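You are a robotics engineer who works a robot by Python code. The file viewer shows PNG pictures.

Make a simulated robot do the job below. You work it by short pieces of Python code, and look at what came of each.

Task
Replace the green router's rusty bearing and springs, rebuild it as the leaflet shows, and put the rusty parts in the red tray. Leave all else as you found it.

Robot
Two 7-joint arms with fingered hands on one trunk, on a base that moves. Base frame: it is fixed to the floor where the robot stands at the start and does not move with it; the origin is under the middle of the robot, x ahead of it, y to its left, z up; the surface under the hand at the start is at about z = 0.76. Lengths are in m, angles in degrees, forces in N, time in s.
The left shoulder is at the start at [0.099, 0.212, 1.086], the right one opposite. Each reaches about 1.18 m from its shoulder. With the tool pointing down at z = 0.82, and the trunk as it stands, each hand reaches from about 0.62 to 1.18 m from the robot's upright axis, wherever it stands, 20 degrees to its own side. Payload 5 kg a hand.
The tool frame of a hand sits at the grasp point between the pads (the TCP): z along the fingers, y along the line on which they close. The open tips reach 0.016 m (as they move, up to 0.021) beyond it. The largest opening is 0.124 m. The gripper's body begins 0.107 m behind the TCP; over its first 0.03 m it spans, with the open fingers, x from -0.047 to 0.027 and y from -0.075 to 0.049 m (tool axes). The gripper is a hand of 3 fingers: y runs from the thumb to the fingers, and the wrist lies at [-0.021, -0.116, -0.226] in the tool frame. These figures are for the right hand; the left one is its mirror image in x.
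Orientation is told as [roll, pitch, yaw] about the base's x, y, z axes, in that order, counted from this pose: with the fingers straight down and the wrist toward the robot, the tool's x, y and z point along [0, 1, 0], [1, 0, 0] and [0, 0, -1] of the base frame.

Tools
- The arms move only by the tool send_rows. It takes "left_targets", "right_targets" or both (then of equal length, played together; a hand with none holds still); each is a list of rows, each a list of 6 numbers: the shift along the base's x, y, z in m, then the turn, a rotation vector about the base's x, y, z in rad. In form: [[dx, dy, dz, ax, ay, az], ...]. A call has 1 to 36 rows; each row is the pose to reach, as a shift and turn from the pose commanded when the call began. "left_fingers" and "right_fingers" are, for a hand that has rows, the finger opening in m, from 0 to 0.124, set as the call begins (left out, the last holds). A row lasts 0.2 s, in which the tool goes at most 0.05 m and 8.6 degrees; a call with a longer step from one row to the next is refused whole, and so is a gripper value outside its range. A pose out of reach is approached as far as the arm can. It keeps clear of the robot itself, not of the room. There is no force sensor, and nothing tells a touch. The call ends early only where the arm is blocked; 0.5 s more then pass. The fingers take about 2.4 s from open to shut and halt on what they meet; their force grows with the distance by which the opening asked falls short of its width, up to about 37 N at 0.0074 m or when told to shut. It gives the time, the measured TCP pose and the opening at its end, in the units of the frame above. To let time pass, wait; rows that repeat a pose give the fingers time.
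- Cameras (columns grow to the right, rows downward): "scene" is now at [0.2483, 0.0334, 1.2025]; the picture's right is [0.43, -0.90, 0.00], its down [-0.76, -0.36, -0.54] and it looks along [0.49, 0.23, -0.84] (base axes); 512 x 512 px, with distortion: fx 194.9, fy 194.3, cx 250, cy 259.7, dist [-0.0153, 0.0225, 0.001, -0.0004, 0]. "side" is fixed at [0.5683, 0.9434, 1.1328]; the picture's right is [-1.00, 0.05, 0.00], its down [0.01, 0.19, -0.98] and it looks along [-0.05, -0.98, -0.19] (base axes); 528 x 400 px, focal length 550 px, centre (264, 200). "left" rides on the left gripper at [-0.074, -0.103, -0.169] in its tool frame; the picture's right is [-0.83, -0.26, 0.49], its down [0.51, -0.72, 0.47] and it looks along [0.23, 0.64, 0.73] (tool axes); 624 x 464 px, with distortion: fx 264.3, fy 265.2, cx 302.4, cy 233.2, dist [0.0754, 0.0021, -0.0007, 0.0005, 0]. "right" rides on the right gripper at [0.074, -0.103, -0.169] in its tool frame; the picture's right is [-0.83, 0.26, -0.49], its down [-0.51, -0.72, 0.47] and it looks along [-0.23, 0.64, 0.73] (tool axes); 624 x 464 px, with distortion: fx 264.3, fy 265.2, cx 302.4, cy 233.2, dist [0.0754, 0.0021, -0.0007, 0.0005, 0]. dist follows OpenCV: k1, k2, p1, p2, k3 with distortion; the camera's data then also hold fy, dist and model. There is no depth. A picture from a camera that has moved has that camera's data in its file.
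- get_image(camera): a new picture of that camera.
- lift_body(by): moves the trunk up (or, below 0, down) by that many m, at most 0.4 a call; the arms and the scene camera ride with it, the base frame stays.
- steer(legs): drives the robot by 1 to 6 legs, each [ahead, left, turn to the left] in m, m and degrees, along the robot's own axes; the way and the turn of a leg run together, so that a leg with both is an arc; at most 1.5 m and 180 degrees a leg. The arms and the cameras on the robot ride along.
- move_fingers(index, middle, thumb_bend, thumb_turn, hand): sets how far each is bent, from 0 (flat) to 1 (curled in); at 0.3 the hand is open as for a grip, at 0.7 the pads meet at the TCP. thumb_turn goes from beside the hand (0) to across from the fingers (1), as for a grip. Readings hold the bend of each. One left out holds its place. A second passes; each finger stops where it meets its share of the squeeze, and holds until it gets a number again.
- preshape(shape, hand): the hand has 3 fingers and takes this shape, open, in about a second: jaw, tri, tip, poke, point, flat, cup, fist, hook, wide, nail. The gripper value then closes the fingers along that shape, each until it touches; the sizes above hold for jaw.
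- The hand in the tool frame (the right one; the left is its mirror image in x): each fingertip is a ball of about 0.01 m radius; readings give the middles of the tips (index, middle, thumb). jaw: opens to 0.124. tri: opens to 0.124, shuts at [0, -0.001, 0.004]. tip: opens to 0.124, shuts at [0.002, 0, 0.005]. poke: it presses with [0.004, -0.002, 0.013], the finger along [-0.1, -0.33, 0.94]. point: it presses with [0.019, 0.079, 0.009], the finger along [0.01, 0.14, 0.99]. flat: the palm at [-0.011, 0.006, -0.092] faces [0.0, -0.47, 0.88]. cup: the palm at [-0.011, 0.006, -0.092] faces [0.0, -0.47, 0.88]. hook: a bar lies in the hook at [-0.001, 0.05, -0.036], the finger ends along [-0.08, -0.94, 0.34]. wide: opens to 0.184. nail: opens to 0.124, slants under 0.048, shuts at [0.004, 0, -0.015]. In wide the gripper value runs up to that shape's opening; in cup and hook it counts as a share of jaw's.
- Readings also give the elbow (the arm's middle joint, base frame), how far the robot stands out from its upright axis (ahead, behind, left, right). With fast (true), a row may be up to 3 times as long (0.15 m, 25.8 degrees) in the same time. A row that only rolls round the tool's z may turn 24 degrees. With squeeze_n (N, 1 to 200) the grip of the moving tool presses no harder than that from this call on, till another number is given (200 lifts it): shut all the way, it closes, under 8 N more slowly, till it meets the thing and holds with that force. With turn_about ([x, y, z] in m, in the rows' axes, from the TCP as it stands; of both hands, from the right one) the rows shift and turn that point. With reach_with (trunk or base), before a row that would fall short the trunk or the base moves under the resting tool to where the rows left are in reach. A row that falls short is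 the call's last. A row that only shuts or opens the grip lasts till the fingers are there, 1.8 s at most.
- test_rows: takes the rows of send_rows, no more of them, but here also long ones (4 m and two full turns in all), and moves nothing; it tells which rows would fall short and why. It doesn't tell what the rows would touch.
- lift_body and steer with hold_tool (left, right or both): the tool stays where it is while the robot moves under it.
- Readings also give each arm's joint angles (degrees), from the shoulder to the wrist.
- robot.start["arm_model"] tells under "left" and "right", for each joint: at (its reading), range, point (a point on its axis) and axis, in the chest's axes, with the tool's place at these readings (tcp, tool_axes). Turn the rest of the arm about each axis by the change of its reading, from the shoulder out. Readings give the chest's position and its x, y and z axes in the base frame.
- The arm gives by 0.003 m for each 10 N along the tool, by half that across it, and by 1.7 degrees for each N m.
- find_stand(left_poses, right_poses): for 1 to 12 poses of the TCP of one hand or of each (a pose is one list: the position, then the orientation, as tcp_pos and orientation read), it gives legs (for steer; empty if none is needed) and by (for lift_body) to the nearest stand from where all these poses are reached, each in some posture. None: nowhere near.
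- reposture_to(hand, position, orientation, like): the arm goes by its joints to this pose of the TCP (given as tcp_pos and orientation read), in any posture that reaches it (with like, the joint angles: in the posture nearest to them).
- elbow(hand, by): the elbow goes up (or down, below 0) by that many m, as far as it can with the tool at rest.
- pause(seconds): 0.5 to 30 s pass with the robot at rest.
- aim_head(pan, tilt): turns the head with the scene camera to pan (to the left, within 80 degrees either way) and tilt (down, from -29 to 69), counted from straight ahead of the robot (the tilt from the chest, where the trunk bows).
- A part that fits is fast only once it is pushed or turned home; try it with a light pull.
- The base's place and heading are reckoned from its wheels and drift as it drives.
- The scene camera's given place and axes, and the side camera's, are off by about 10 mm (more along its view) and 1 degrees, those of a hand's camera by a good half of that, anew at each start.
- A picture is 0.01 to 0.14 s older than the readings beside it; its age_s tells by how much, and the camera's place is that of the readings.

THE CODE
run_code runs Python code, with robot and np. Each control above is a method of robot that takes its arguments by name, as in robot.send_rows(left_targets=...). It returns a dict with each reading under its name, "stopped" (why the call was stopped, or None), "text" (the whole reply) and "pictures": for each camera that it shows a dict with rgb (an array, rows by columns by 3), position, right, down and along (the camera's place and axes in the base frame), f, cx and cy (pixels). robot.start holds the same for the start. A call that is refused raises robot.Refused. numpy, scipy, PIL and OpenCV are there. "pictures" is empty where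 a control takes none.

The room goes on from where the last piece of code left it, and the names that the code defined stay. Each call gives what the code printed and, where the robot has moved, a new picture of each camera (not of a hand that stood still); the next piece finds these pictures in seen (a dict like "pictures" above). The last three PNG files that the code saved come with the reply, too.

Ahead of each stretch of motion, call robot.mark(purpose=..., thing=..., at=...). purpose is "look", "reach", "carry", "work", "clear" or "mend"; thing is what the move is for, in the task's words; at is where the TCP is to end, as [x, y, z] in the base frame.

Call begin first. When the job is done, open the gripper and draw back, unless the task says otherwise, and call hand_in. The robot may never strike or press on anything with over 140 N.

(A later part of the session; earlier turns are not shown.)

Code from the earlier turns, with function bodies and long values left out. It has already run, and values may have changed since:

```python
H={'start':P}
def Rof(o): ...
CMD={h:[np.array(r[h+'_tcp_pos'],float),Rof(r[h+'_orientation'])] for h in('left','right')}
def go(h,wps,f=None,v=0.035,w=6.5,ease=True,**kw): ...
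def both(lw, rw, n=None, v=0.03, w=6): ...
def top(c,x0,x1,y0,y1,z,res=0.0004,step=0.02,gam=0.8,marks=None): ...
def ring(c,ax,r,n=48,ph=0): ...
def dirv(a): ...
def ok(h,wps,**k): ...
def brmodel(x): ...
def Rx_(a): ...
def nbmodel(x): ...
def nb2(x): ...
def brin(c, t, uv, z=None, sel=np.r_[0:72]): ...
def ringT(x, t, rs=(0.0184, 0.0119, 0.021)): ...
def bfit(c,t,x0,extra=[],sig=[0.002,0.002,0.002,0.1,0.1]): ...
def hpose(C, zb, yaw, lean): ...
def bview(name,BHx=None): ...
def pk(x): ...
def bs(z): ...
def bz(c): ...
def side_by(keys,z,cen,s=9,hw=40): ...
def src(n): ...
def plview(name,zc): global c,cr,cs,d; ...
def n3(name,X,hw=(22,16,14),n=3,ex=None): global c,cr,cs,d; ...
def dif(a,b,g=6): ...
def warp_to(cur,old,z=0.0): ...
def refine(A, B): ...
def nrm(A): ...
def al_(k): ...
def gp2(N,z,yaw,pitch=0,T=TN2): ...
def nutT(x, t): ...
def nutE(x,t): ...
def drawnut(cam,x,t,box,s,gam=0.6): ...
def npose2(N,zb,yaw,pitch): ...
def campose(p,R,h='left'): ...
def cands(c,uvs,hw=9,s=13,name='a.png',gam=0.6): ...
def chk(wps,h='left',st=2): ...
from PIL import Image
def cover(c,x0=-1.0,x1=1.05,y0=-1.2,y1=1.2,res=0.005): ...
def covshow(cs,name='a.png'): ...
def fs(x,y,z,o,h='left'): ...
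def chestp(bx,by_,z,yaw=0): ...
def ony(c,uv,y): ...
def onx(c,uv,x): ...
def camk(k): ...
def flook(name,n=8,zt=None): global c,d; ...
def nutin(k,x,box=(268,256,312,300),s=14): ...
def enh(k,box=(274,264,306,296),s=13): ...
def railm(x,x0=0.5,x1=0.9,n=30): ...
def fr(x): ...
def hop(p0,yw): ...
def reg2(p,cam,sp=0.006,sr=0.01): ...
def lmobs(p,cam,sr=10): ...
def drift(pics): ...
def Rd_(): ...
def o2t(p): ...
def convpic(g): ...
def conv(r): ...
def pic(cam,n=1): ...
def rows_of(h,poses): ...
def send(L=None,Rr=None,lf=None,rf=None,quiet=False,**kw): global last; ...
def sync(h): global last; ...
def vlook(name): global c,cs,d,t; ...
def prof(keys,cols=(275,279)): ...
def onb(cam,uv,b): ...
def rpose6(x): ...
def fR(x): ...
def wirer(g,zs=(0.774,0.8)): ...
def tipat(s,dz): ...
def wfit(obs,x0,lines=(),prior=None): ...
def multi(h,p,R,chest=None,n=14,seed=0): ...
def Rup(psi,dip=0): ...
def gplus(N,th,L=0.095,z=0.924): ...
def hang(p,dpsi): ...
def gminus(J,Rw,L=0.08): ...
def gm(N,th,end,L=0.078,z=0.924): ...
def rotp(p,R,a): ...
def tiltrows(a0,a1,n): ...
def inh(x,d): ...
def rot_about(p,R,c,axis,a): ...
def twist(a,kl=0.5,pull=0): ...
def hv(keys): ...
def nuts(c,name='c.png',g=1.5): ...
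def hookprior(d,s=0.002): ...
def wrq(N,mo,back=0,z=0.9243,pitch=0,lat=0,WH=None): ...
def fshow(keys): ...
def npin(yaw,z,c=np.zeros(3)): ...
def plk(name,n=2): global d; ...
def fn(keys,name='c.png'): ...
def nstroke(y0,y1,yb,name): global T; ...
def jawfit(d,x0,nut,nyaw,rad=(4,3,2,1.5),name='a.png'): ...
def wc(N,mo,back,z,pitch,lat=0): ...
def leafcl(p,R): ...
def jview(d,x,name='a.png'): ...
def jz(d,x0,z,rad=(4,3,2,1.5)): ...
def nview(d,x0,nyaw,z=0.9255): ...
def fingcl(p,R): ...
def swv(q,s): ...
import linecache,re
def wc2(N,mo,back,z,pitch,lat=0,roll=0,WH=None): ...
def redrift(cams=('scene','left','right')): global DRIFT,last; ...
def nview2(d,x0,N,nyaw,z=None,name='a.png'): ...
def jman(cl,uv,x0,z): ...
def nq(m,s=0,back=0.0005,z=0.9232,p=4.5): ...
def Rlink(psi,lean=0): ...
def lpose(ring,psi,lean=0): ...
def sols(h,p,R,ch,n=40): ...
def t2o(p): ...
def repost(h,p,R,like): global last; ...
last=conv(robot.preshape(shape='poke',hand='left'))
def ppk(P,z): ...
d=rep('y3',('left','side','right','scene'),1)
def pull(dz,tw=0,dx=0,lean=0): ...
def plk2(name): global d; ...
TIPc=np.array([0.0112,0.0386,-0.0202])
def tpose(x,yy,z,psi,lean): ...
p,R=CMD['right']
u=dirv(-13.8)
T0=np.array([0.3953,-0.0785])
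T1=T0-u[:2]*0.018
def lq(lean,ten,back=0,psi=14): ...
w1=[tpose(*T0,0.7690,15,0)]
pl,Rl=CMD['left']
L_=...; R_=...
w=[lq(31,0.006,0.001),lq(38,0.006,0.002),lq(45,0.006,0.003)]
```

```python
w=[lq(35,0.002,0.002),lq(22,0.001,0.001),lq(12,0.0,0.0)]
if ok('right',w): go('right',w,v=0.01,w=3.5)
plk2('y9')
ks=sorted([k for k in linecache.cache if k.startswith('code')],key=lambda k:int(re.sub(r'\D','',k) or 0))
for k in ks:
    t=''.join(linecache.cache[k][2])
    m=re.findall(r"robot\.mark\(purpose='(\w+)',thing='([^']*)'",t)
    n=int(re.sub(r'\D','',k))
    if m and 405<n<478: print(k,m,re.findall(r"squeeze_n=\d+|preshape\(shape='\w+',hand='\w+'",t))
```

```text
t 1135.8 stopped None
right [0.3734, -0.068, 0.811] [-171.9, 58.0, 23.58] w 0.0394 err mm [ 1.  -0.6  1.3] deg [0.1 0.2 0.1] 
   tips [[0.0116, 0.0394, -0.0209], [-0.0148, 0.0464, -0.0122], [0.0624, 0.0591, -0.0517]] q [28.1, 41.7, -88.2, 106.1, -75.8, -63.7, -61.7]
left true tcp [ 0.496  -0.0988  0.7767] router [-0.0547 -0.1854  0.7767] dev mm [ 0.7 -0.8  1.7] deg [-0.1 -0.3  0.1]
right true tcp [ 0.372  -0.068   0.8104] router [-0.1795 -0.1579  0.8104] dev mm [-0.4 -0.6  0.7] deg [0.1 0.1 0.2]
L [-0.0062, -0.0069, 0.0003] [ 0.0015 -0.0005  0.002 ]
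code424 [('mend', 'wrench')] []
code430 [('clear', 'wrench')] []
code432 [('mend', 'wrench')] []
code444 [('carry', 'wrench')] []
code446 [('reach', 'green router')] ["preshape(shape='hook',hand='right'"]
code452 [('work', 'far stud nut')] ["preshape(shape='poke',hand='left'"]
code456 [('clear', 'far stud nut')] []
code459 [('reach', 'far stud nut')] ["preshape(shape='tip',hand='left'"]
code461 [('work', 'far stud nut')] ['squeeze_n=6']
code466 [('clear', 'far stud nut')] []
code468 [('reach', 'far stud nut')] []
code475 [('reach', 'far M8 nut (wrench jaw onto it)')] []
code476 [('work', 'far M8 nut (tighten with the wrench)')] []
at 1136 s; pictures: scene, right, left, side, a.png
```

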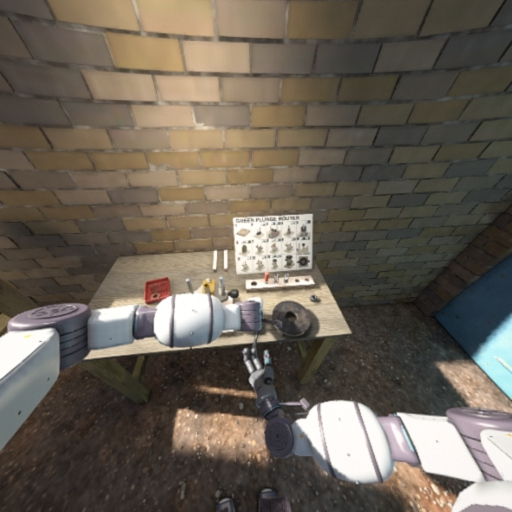

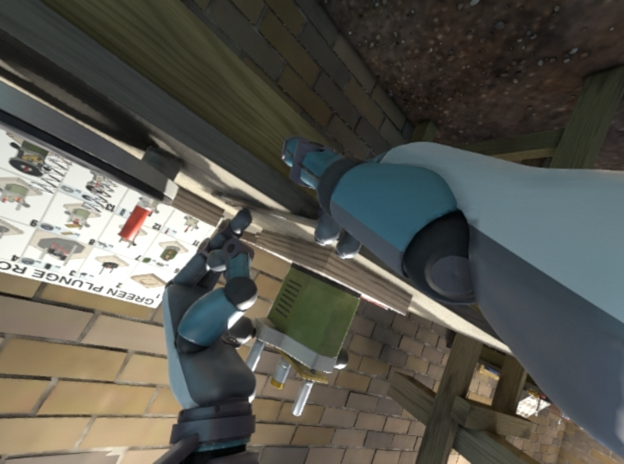

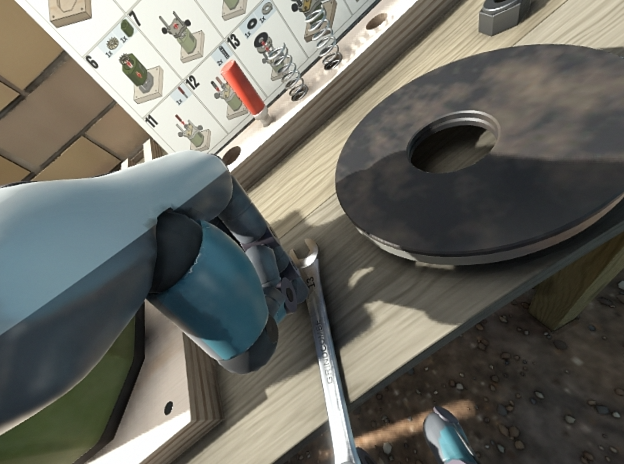

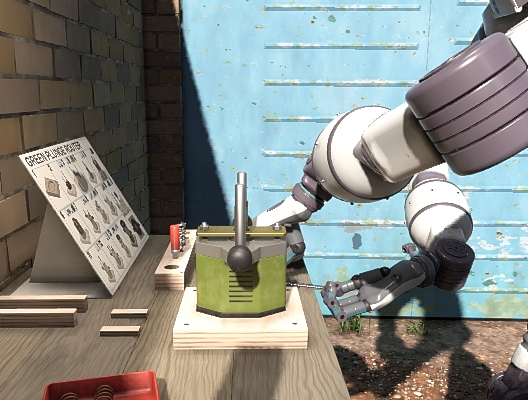

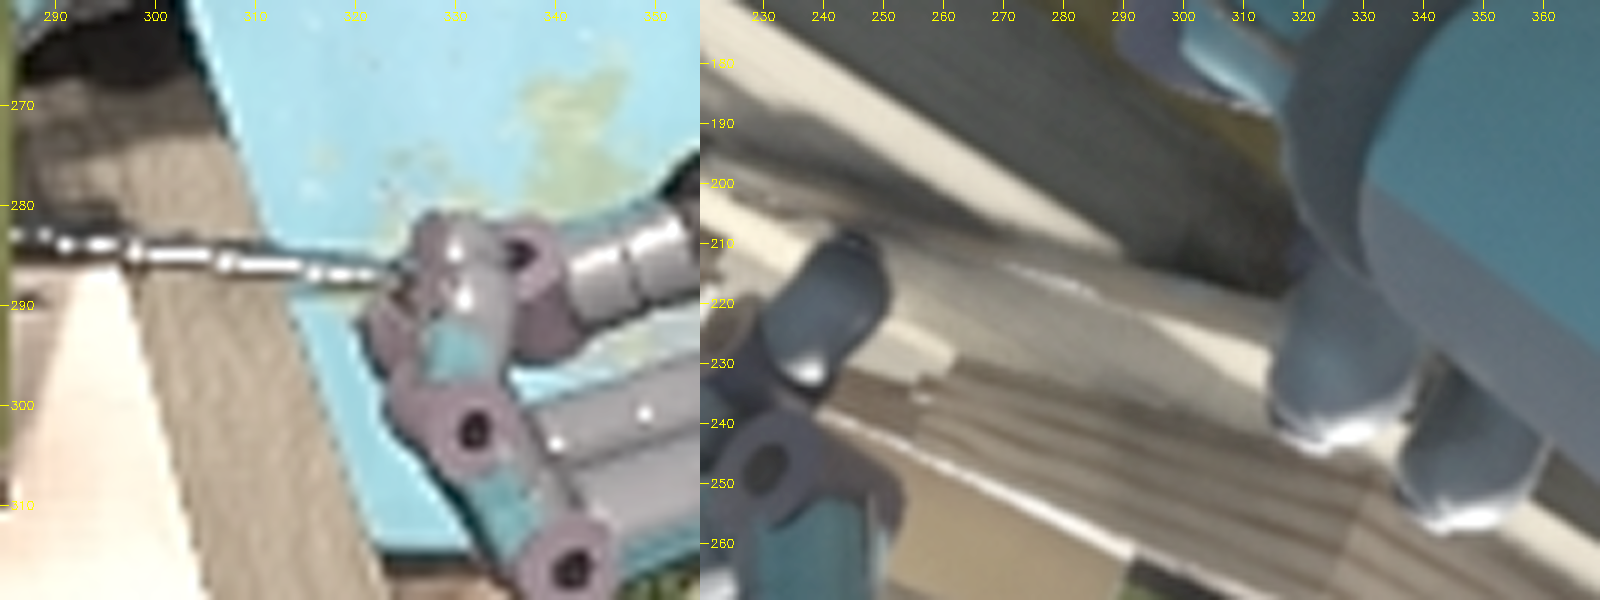

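```python
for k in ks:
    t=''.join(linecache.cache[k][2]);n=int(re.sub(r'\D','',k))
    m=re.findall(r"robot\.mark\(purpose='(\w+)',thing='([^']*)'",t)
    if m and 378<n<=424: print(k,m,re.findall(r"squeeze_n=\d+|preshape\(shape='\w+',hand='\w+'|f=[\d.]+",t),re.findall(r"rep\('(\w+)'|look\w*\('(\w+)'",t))
K=list(H);i0=K.index('u25') if 'u25' in K else 0
for k in K[i0:K.index('w0') if K.index('w0')>i0 else None]:
    r=H[k].get('r',{})
    if 'right_fingertips' in r: print(k,r.get('clock'),r.get('right_shape'),r.get('right_gripper_width'),r['right_fingertips'][0],r['right_fingertips'][2])
```

```text
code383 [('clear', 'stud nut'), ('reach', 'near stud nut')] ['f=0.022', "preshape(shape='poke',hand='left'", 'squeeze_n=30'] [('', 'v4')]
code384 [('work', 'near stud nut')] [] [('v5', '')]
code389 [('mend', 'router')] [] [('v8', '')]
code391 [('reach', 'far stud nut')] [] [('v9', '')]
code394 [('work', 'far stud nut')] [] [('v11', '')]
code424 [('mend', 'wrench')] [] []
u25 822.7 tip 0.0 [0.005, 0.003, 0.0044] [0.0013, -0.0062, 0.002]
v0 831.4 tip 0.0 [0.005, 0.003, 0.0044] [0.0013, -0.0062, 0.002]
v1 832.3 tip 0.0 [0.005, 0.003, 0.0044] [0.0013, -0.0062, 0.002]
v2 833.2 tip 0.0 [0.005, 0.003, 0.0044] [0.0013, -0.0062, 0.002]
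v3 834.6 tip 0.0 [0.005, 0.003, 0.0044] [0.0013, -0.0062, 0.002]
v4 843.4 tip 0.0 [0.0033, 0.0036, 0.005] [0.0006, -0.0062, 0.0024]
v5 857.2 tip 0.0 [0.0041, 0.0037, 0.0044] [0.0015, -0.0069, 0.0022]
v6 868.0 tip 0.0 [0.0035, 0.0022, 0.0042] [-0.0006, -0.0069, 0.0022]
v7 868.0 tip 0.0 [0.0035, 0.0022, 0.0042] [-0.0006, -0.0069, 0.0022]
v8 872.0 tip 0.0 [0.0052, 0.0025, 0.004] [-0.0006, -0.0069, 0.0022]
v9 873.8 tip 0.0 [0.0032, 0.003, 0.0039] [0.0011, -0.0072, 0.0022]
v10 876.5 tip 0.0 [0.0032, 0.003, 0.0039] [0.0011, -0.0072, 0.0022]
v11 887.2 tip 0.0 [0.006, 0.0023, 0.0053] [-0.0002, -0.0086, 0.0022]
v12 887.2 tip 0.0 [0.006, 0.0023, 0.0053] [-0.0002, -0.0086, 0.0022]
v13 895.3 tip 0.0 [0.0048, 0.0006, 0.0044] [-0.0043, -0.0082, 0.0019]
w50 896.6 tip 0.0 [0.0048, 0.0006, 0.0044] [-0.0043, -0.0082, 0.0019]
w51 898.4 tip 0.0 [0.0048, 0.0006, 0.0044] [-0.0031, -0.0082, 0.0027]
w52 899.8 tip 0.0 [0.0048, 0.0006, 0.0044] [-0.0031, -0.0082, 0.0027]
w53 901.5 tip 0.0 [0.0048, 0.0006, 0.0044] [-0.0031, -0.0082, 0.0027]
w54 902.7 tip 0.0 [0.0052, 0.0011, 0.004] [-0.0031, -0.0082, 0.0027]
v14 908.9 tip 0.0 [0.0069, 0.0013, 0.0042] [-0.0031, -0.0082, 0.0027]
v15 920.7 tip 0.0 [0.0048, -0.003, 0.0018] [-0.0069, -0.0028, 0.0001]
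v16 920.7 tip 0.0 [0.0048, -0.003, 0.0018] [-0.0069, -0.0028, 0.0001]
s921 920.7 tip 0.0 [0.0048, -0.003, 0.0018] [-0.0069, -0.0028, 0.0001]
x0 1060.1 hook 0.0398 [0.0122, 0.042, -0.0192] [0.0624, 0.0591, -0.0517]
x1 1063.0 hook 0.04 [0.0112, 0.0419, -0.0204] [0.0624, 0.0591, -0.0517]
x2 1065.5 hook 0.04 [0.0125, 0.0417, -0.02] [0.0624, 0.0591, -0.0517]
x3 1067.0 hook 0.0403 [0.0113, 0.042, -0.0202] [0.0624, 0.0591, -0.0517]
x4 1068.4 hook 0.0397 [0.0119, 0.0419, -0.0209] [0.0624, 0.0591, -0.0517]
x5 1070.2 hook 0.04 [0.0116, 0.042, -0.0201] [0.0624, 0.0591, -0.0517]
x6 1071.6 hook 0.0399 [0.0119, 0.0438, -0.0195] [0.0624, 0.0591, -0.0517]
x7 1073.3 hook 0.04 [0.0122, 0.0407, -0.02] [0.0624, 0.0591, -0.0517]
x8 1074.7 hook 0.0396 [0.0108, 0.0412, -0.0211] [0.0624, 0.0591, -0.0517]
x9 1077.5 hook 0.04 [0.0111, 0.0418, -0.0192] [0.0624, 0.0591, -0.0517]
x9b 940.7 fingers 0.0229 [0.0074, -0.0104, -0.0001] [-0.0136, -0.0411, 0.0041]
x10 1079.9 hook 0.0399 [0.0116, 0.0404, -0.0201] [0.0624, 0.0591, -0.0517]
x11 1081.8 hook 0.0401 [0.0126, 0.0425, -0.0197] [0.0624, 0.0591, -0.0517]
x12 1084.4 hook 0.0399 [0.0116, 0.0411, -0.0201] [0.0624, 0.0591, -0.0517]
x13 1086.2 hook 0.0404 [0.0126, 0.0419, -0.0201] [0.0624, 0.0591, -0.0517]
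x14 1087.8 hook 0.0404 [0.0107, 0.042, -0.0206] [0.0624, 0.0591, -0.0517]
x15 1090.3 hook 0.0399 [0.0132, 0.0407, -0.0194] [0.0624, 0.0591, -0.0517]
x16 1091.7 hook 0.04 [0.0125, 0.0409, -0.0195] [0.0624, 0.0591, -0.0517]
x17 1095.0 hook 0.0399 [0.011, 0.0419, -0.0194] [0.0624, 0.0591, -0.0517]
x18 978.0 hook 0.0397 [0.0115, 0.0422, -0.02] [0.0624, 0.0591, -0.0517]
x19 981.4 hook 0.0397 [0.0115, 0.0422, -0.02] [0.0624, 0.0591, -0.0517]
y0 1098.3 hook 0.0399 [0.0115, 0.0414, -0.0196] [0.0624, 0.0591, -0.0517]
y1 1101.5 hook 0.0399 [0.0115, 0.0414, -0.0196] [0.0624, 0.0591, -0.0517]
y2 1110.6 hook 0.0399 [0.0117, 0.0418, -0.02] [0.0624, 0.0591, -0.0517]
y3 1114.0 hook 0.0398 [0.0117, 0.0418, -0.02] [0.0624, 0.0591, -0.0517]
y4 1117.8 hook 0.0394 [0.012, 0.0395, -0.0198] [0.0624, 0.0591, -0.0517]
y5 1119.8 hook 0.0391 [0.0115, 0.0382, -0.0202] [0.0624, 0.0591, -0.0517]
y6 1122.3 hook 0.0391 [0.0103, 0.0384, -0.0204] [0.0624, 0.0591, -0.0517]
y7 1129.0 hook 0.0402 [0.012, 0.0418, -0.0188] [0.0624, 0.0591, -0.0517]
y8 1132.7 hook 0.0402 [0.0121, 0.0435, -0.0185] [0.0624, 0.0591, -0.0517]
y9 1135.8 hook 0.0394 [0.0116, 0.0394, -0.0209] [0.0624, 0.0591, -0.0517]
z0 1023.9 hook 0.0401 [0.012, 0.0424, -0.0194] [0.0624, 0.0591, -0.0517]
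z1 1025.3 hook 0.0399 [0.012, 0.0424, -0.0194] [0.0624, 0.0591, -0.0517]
at 1136 s; pictures: none, as the robot has not moved
```

```python
for k in ('w49','w50','w51','w52','w53','w54','v14','v15'):
    if k in H: r=H[k]['r'];print(k,r.get('clock'),r.get('right_shape'),r.get('right_gripper_width'),r['right_fingertips'],[c for c in H[k] if c in('left','right','side','scene')])
for k in K:
    r=H[k].get('r',{})
    if 'right_fingertips' in r and 200<r.get('clock',0)<822 and r.get('right_shape')=='tip' and r.get('right_gripper_width',1)<0.012: print(k,r['clock'],r['right_gripper_width'],r['right_fingertips'][0],r['right_fingertips'][2],end=' | ')
print()
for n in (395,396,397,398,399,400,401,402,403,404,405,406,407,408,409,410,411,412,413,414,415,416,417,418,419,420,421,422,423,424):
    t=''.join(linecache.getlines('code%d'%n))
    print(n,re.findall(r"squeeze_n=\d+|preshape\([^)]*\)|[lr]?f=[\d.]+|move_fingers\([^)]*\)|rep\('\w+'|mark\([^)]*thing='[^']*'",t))
```

```text
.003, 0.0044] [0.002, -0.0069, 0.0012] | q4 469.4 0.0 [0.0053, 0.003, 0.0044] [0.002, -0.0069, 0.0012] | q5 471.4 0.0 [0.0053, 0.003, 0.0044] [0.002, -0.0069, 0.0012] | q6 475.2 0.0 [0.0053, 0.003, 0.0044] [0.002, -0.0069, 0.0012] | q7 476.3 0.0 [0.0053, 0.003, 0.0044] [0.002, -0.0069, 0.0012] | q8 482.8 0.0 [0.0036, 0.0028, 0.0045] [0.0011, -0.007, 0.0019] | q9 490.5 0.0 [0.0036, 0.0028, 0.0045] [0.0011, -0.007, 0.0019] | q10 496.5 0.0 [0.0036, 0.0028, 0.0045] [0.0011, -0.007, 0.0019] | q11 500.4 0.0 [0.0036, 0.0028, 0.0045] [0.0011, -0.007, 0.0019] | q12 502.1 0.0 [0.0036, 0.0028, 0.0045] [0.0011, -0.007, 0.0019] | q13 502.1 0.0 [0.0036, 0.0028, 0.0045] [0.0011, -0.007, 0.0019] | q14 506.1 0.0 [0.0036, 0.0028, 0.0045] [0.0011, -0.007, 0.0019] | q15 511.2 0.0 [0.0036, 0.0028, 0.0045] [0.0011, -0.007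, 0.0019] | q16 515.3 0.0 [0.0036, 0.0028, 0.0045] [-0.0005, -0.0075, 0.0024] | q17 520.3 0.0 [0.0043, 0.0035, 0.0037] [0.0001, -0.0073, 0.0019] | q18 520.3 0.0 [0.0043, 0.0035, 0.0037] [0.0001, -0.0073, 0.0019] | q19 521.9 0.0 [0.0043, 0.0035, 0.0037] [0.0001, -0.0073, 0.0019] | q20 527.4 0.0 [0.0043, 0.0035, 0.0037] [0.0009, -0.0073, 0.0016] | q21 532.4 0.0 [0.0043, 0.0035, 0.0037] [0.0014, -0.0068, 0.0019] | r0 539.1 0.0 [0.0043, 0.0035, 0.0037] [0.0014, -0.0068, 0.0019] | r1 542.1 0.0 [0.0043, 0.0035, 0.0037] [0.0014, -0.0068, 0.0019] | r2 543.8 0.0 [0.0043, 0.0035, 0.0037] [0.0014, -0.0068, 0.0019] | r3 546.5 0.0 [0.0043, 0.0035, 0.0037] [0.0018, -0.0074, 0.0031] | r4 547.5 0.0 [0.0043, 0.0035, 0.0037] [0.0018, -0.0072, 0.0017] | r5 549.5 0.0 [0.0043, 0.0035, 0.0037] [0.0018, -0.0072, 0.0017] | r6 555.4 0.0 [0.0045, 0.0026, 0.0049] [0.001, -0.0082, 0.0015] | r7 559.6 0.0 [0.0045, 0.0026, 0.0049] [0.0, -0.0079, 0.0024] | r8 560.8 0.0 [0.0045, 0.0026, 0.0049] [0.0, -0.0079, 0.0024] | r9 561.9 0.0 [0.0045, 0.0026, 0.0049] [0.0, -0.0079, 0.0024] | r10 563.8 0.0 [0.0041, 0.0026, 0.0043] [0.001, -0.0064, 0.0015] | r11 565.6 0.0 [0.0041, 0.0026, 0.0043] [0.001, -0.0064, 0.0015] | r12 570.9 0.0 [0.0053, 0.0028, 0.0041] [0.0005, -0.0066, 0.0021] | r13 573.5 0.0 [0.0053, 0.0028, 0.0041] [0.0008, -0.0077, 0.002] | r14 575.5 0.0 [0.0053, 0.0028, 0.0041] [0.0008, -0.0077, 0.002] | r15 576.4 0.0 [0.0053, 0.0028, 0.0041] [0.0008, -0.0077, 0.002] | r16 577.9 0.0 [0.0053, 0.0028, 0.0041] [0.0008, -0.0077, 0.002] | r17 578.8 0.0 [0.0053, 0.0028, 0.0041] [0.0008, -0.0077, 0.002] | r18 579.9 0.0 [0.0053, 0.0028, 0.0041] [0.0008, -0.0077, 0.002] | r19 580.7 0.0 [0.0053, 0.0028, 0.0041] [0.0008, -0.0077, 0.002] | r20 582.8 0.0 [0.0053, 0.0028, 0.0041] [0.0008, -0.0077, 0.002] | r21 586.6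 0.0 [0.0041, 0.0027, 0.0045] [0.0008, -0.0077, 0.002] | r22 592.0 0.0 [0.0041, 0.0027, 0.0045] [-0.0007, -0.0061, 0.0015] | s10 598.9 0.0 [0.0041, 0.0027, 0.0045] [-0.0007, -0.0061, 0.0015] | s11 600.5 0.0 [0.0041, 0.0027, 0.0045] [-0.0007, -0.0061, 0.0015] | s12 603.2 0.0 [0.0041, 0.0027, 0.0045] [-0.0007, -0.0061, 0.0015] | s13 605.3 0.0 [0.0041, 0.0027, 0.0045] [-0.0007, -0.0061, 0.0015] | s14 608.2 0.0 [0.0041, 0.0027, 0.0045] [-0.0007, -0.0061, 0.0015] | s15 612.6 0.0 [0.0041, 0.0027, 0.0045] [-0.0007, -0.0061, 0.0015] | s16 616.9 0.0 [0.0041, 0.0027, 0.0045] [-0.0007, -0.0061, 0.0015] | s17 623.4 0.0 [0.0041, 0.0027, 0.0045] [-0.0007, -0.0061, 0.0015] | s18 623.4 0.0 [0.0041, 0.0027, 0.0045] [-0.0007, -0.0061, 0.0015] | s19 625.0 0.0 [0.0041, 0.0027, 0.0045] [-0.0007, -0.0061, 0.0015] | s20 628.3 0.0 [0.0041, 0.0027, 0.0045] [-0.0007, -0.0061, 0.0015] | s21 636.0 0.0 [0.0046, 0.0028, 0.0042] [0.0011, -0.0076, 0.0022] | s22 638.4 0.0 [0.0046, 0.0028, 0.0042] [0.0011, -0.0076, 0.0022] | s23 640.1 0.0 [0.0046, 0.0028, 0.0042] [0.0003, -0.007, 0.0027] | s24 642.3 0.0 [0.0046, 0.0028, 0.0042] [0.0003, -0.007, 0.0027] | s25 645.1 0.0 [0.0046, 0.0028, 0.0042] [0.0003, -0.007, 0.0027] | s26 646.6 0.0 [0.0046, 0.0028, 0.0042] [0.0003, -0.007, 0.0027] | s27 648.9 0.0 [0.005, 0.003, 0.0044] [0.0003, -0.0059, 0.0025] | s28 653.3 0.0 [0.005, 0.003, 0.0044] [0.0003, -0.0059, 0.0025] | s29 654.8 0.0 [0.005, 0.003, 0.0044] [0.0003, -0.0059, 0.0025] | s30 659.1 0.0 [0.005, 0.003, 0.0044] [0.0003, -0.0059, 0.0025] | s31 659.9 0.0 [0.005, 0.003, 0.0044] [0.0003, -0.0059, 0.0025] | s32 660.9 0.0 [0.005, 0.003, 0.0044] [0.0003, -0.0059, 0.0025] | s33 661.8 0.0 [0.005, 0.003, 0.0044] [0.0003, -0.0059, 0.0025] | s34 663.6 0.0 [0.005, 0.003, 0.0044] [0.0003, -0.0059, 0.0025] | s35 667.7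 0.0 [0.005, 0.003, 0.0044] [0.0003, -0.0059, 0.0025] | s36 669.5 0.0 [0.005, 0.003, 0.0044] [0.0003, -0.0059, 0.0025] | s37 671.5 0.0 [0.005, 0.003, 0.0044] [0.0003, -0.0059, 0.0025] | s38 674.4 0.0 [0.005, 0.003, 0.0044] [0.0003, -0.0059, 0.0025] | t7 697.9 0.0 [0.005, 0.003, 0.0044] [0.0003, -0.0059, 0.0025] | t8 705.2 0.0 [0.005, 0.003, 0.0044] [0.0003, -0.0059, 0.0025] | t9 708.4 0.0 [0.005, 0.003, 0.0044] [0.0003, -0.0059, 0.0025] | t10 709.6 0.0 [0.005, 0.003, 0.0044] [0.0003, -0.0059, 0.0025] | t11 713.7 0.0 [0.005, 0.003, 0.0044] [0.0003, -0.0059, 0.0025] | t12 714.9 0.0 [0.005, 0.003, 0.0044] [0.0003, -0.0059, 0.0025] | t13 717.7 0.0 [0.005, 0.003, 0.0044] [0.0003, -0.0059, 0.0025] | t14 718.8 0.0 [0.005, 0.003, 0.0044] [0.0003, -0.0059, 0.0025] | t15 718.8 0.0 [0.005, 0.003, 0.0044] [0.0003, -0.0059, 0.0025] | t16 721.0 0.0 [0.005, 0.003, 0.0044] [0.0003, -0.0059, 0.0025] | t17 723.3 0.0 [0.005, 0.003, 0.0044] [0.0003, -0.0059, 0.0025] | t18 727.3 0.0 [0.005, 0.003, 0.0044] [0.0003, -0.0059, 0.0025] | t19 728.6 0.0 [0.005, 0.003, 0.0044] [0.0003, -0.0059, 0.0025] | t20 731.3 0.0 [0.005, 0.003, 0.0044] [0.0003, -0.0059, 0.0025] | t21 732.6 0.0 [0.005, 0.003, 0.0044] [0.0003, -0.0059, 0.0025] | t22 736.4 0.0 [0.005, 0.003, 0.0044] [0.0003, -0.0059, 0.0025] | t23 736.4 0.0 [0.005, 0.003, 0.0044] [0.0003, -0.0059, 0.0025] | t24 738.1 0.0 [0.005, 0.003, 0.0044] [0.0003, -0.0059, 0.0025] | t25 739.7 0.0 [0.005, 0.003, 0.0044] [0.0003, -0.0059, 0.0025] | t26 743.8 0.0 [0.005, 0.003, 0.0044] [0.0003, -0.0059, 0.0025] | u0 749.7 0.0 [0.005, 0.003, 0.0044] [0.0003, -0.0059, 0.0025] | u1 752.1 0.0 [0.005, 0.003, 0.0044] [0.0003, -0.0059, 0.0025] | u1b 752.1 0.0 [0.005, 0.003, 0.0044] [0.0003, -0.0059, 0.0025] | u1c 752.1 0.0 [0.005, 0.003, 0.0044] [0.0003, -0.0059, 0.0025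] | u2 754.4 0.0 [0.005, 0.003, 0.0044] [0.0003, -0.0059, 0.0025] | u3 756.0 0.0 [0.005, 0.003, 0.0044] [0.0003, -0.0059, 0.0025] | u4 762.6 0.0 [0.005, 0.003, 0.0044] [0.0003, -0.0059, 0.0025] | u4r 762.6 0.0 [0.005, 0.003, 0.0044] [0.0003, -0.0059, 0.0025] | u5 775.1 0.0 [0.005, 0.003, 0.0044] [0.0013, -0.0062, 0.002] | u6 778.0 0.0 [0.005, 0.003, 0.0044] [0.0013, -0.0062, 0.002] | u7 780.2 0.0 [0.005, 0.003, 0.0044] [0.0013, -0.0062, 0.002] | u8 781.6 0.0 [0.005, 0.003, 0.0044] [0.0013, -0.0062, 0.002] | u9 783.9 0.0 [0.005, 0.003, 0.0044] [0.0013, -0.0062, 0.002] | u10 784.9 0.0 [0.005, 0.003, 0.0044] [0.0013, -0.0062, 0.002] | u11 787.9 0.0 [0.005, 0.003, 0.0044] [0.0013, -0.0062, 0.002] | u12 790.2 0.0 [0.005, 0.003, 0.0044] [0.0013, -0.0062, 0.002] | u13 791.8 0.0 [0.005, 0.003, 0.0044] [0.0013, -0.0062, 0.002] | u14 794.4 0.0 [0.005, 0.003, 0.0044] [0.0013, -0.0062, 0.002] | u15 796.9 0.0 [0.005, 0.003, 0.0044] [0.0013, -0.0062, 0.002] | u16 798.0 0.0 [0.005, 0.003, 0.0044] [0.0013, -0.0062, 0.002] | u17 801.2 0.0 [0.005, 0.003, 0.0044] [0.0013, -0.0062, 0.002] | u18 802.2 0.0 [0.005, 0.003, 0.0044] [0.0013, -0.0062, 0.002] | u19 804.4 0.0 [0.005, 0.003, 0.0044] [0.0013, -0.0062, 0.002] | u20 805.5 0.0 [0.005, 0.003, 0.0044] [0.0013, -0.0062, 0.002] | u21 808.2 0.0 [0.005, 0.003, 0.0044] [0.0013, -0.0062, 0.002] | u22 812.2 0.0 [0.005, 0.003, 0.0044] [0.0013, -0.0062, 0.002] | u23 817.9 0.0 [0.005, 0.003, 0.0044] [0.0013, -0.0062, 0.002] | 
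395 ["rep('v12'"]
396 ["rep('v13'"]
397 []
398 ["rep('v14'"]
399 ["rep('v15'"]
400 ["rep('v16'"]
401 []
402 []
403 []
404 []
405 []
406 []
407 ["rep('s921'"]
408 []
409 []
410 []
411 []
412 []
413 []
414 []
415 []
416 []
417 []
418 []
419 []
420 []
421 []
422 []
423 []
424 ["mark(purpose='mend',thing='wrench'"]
at 1136 s; pictures: none, as the robot has not moved
```

```python
rows=[(H[k]['r'].get('clock',0),k) for k in H if 'r' in H[k] and 'right_fingertips' in H[k]['r']]
rows.sort()
for c,k in rows:
    r=H[k]['r']
    if 330<c<470: print(k,c,r['right_shape'],r['right_gripper_width'],r['right_fingertips'][0],r['right_fingertips'][2])
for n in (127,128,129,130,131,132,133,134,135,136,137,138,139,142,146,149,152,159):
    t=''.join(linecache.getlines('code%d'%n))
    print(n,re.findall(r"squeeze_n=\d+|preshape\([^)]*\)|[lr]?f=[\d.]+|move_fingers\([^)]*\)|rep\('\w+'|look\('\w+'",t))
```

```text
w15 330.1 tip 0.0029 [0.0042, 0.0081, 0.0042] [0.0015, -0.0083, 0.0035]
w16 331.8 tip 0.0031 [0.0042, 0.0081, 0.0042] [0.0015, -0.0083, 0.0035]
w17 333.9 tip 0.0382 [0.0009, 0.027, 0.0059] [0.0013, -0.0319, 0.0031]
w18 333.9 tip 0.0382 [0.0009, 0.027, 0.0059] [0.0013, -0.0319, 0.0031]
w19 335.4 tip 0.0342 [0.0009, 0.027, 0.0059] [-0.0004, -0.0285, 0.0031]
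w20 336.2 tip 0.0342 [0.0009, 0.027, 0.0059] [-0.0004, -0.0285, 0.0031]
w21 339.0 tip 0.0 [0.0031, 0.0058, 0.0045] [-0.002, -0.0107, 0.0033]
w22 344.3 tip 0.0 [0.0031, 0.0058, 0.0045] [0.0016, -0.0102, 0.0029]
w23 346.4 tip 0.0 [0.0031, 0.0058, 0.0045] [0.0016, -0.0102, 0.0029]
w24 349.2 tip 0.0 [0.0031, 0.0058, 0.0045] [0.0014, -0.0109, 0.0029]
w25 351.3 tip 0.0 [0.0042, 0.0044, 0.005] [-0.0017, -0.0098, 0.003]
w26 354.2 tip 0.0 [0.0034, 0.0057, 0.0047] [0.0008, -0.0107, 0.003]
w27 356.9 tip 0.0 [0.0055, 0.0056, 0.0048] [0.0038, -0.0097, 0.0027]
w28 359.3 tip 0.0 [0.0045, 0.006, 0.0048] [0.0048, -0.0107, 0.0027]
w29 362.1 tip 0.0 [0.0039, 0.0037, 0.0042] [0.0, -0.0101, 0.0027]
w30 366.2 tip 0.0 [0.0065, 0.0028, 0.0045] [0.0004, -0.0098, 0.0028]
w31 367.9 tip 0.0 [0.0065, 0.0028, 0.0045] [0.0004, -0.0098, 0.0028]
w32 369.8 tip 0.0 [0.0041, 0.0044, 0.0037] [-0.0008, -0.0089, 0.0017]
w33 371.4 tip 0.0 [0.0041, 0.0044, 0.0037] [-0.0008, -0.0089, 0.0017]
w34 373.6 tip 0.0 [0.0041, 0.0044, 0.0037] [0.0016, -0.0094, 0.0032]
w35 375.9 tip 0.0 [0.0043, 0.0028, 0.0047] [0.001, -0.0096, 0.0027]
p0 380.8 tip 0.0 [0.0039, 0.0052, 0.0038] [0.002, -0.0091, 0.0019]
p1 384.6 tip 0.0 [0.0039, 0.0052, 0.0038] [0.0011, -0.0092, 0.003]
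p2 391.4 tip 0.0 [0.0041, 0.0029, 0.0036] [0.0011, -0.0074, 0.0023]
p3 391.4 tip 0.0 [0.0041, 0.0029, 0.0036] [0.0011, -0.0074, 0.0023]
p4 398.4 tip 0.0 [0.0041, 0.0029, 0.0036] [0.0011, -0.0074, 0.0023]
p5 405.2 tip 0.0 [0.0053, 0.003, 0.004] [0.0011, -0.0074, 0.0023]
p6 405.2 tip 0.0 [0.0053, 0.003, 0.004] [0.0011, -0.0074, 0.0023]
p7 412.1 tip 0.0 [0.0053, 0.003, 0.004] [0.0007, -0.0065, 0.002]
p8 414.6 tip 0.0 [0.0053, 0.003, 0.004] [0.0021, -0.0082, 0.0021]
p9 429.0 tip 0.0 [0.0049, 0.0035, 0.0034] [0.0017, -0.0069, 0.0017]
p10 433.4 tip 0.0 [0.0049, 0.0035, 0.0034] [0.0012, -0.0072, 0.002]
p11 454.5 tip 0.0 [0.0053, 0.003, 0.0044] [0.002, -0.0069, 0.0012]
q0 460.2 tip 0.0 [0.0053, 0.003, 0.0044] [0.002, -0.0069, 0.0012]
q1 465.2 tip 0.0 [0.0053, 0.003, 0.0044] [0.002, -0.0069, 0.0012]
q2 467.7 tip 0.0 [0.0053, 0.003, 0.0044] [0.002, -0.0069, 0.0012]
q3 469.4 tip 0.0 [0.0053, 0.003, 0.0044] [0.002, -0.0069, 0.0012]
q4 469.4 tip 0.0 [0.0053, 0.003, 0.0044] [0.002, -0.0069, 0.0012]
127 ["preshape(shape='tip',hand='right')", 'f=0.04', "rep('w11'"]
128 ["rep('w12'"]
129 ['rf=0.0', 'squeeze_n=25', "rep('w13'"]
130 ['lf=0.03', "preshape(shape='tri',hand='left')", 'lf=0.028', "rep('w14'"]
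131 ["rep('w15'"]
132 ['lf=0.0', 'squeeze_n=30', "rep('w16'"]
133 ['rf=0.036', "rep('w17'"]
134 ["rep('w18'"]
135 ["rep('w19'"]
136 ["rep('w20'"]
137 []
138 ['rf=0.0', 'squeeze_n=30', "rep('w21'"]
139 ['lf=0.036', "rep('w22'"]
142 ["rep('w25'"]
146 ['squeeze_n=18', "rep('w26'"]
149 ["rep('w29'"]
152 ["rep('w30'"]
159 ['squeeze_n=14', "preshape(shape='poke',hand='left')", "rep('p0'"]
at 1136 s; pictures: none, as the robot has not moved
```

```python
T2=T1+u[:2]*0.0135
def vq(ten,psi,lean=0,back=0): return tpose(T2[0]-back*dirv(psi)[0],T2[1]-back*dirv(psi)[1],0.7674-ten,psi,lean)
pl,Rl=CMD['left']
L_,R_=both([(pl+[0,0,0.0015],Rl),(pl+u*0.0135+[0,0,0.0015],Rl),(pl+u*0.0135+[0,0,-0.003],Rl)],[tpose(*T1,0.768,14,5),vq(-0.001,14),vq(0.003,14)],v=0.004,w=2.5)
robot.mark(purpose='mend',thing='wrench (draw the finger out of its ring)',at=vq(0.025,18)[0].tolist())
send(L_,R_)
w=[vq(0.009,28),vq(0.012,8),vq(0.014,28),vq(0.015,8),vq(0.016,20)]
if ok('right',w): go('right',w,v=0.006,w=5)
plk2('y10')
pp,R=d['rightt'];print('tip',pp+R@np.array(last['right_fingertips'][0]))
```

```text
t 1138.5 stopped None
left [0.5092, -0.1018, 0.7739] [-0.1, -0.3, -11.82] w 0.0 err mm [ 0.7 -0.6  1.9] deg [-0.2 -0.3  0.2] 
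   tips [[-0.0048, 0.0011, 0.0034], [0.0119, -0.0036, -0.0571], [-0.0081, -0.0035, -0.0502]] q [69.9, 21.8, -99.0, 98.6, 19.4, -66.9, 83.6]
right [0.394, -0.069, 0.8129] [-167.7, 69.6, 27.18] w 0.0394 err mm [-0.5 -0.6  4.6] deg [-0.3 -0.2 -0. ] 
   tips [[0.0121, 0.0385, -0.02], [-0.0148, 0.0464, -0.0122], [0.0624, 0.0591, -0.0517]] q [30.4, 44.0, -86.2, 112.6, -57.0, -59.3, -73.5]
t 1143.1 stopped None
right [0.3938, -0.0667, 0.808] [-170.2, 69.0, 30.58] w 0.0394 err mm [ 0.3  1.4 12.7] deg [-0.7 -1.2 -0.3] 
   tips [[0.0125, 0.0373, -0.0196], [-0.0148, 0.0464, -0.0122], [0.0624, 0.0591, -0.0517]] q [31.7, 45.9, -87.6, 111.6, -60.4, -53.6, -71.2]
left true tcp [ 0.5066 -0.1023  0.7747] router [-0.044  -0.1886  0.7747] dev mm [-1.8 -1.1  2.7] deg [-0.2 -0.4  0.1]
right true tcp [ 0.392  -0.0662  0.8086] router [-0.1595 -0.1556  0.8086] dev mm [-1.5  1.8 13.3] deg [-0.7 -1.3 -0.3]
L [-0.0036, 0.0013, 0.0036] [-0.0037 -0.0005  0.0033]
tip [ 0.3909 -0.0774  0.7661]
at 1143 s; pictures: scene, right, left, side, a.png
```

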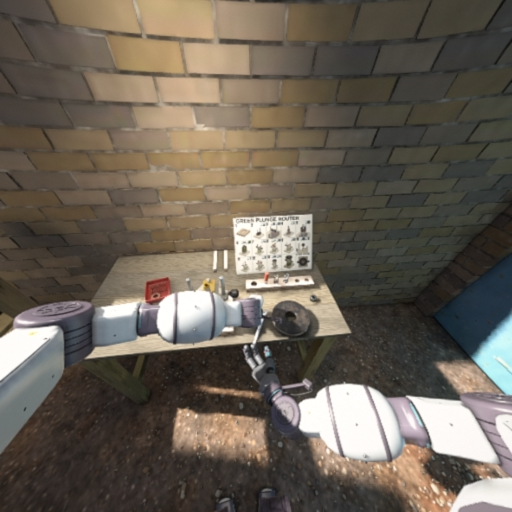

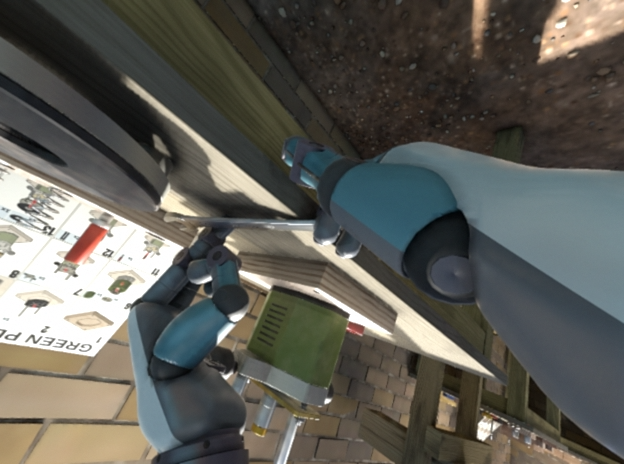

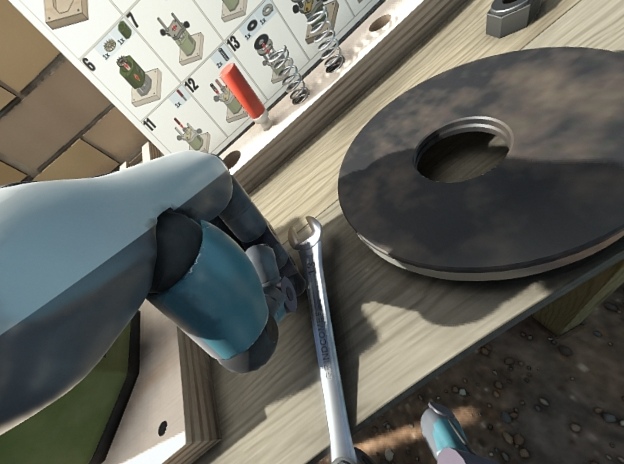

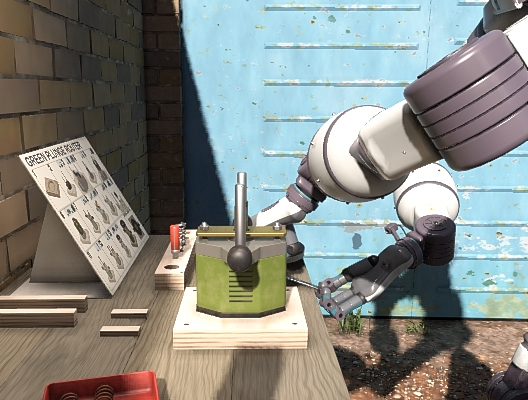

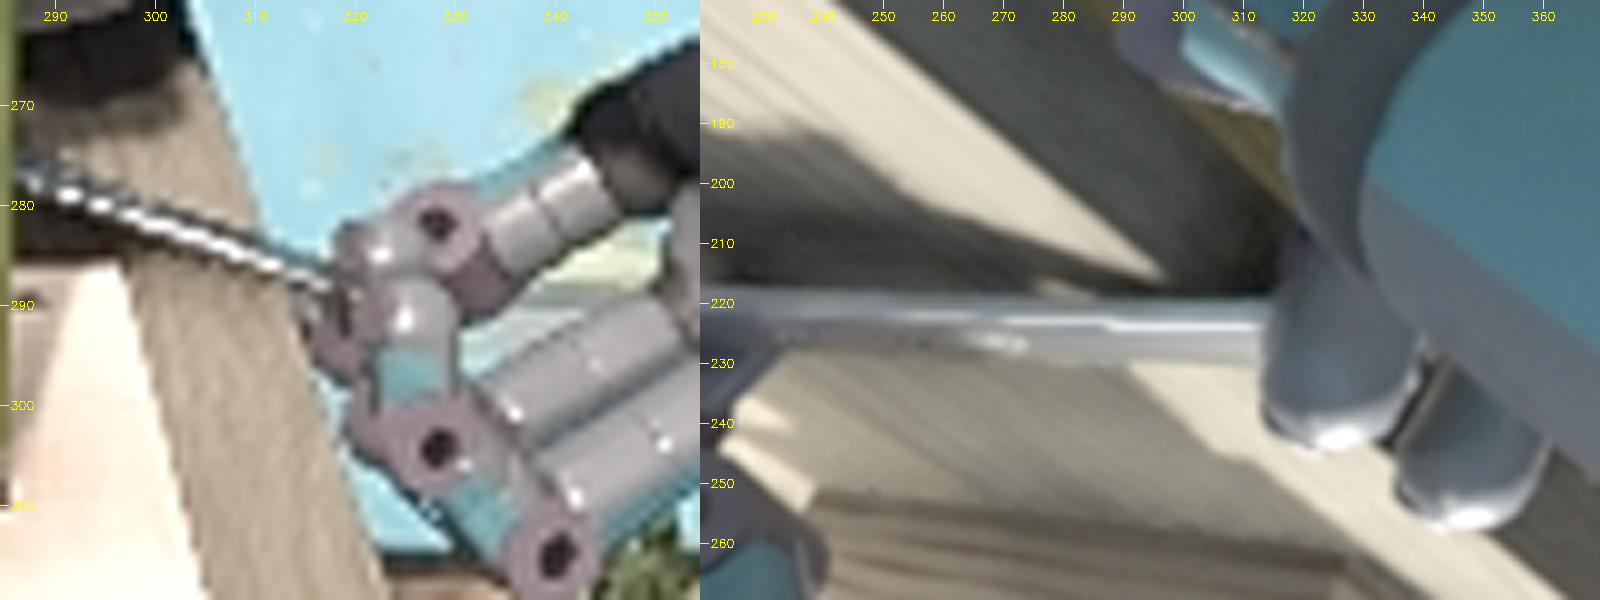

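```python
pl,Rl=CMD['left']
L_,R_=both([(pl+[0,0.002,0.006],Rl),(pl+[0.006,0,0.018],Rl)],[vq(0.006,19),vq(0.0,18)],v=0.005,w=2.5)
send(L_,R_)
plk2('y11')
pp,R=d['leftt'];tip=pp+R@np.array(last['left_fingertips'][0]);print(tip)
Image.fromarray(top(d['leftc'],0.39,0.58,-0.17,-0.05,0.7655,res=0.0002,step=0.01,marks=np.vstack([ring(np.r_[tip[:2],0.7655],[0,0,1],0.002)]))).save('b.png')
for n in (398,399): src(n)
```

```text
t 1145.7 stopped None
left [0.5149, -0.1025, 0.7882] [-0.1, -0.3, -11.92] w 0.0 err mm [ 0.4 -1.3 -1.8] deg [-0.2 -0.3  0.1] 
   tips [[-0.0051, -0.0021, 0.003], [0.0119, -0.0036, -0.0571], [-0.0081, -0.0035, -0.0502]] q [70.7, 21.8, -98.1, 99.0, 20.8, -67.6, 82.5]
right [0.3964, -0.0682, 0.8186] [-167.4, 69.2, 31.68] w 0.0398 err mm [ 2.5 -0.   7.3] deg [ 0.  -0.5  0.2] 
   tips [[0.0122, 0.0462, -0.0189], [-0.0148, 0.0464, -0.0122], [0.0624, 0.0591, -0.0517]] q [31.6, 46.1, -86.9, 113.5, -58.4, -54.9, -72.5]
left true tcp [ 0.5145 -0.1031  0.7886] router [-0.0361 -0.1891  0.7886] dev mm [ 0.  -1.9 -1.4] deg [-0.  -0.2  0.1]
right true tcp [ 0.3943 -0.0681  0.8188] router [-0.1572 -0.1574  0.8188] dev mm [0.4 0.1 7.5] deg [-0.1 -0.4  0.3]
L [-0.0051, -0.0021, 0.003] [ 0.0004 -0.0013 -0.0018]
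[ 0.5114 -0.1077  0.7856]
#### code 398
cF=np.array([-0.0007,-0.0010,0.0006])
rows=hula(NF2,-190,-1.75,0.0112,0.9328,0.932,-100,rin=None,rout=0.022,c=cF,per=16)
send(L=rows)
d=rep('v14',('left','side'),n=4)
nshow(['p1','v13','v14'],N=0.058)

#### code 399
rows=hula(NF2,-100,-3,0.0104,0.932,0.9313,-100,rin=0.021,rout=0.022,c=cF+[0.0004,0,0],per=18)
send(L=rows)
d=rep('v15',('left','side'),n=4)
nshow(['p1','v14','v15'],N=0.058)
at 1146 s; pictures: scene, right, left, side, a.png, b.png
```

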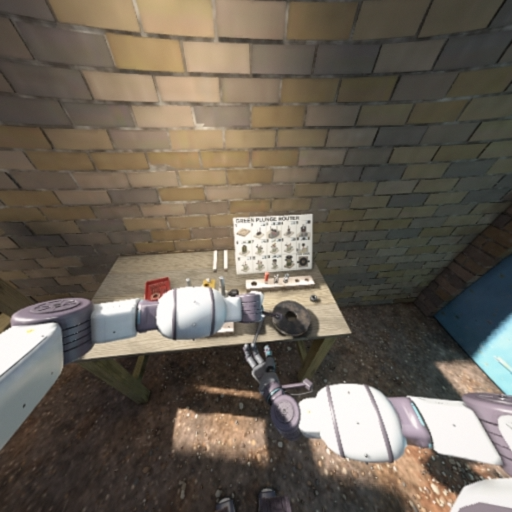

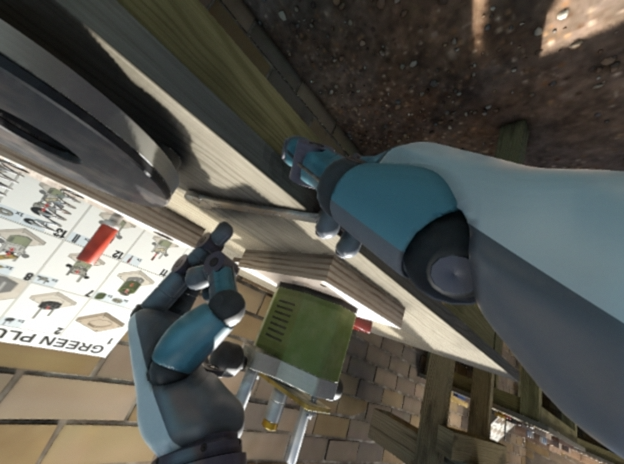

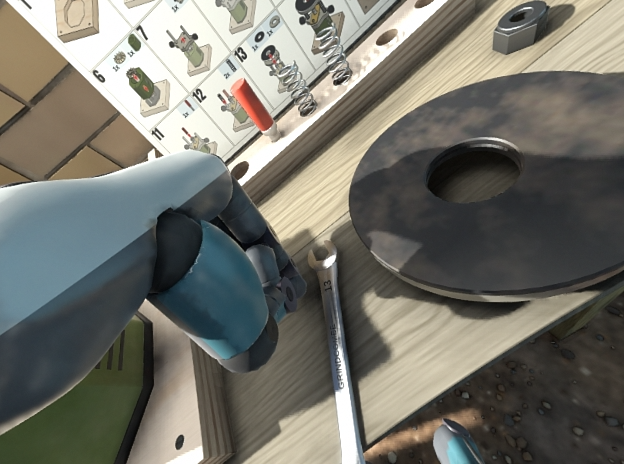

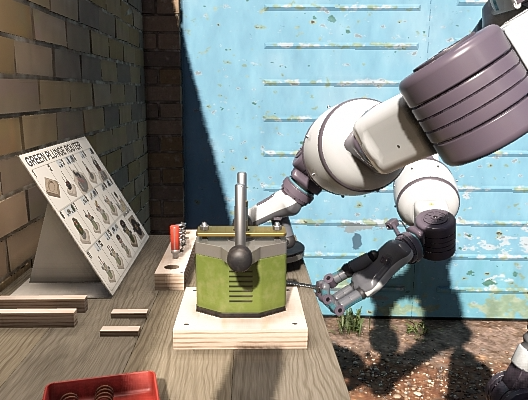

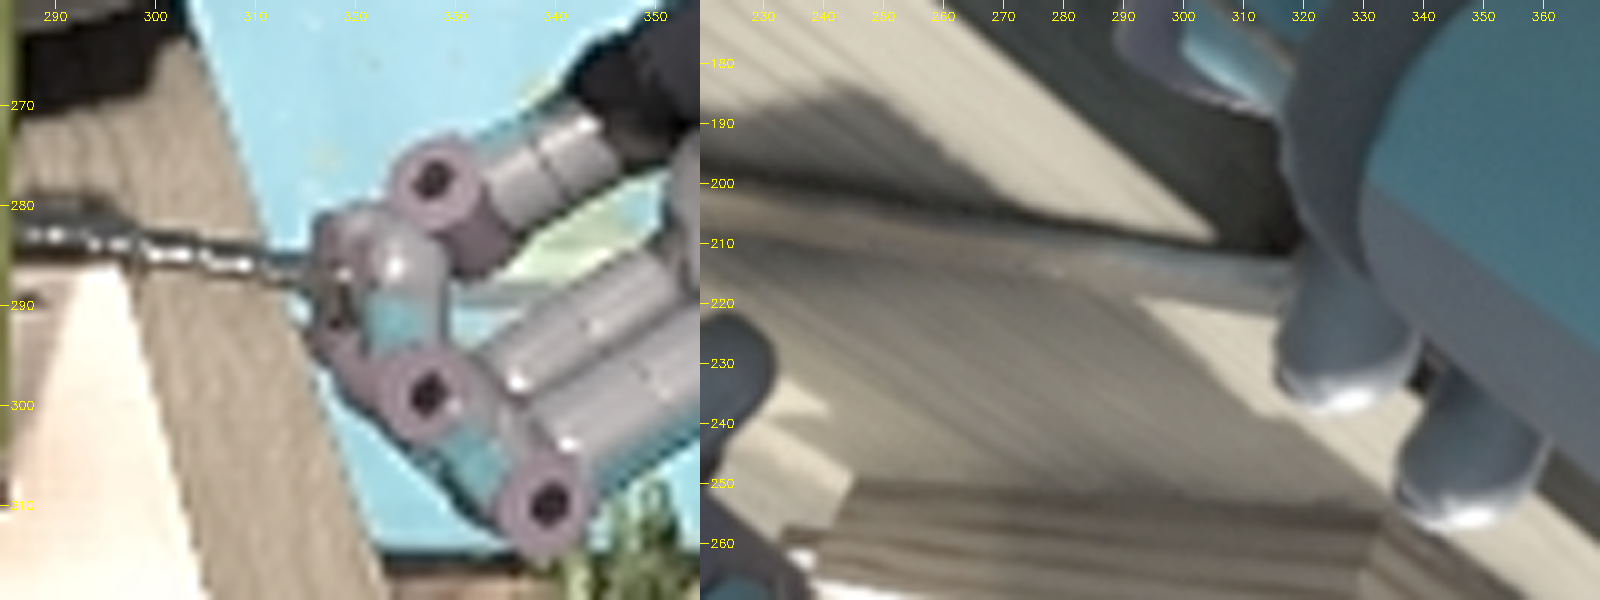

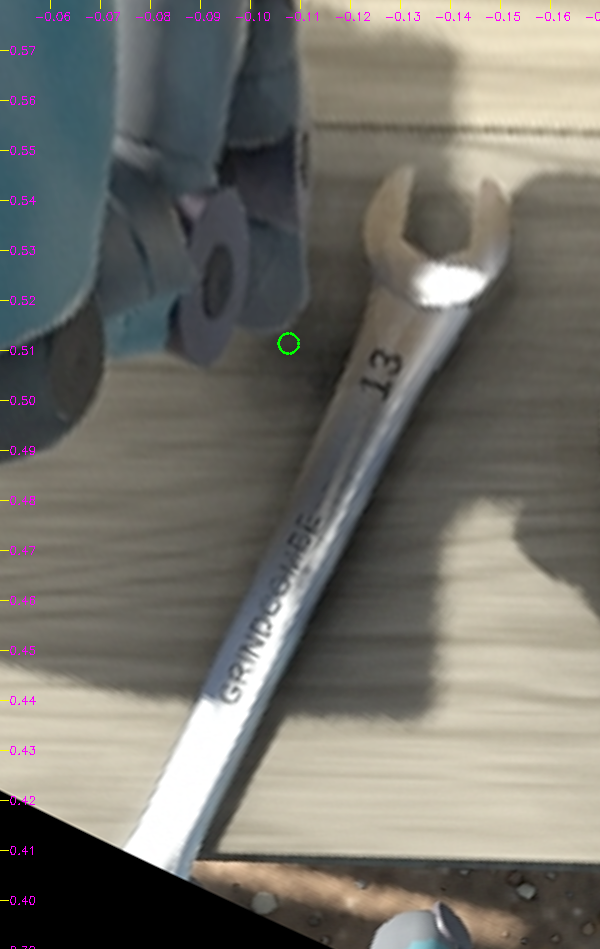

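```python
TPK=np.array([-0.0045,0.0,0.0035]);Rpk=Rof([0,0,-24])@Rx_(0)
tgt=np.array([0.5195,-0.1335+0.0015])
w=[(*ppk(tgt,0.787),0.012),(*ppk(tgt,0.778),0.005),(*ppk(tgt,0.7705),0.004)]
if ok('left',w): go('left',w,v=0.012,w=4)
w=[vq(0.008,18,-2),vq(0.016,18,-4),vq(0.022,18,-6)]
if ok('right',w): go('right',w,v=0.003,w=1.5)
plk2('y12')
pp,R=d['rightt'];print('tip',pp+R@np.array(last['right_fingertips'][0]))
```

```text
t 1148.0 stopped None
left [0.5199, -0.1285, 0.7799] [-0.3, -0.5, -23.82] w 0.0 err mm [-1.4 -0.6  5.9] deg [-0.5 -0.3  0.2] 
   tips [[-0.0051, -0.0021, 0.003], [0.0119, -0.0036, -0.0571], [-0.0073, -0.0047, -0.0494]] q [72.4, 20.4, -100.3, 95.4, 23.4, -57.4, 73.3]
t 1150.5 stopped None
right [0.4043, -0.0653, 0.805] [-165.0, 74.6, 33.98] w 0.0384 err mm [ 6.1  1.5 16.5] deg [-0.4 -1.2  0.3] 
   tips [[0.0116, 0.0335, -0.0211], [-0.0148, 0.0464, -0.0122], [0.0624, 0.0591, -0.0517]] q [33.8, 45.8, -87.8, 113.8, -49.4, -54.5, -77.4]
left true tcp [ 0.5218 -0.1303  0.7792] router [-0.0281 -0.2161  0.7792] dev mm [ 0.5 -2.4  5.2] deg [-0.6 -0.7  0.3]
right true tcp [ 0.4031 -0.0661  0.8043] router [-0.1484 -0.1551  0.8043] dev mm [ 5.   0.7 15.8] deg [-0.5 -1.3  0.3]
L [-0.0055, -0.0024, 0.0024] [ 0.0001 -0.0002  0.0041]
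tip [ 0.3951 -0.0785  0.7658]
at 1151 s; pictures: scene, right, left, side, a.png
```

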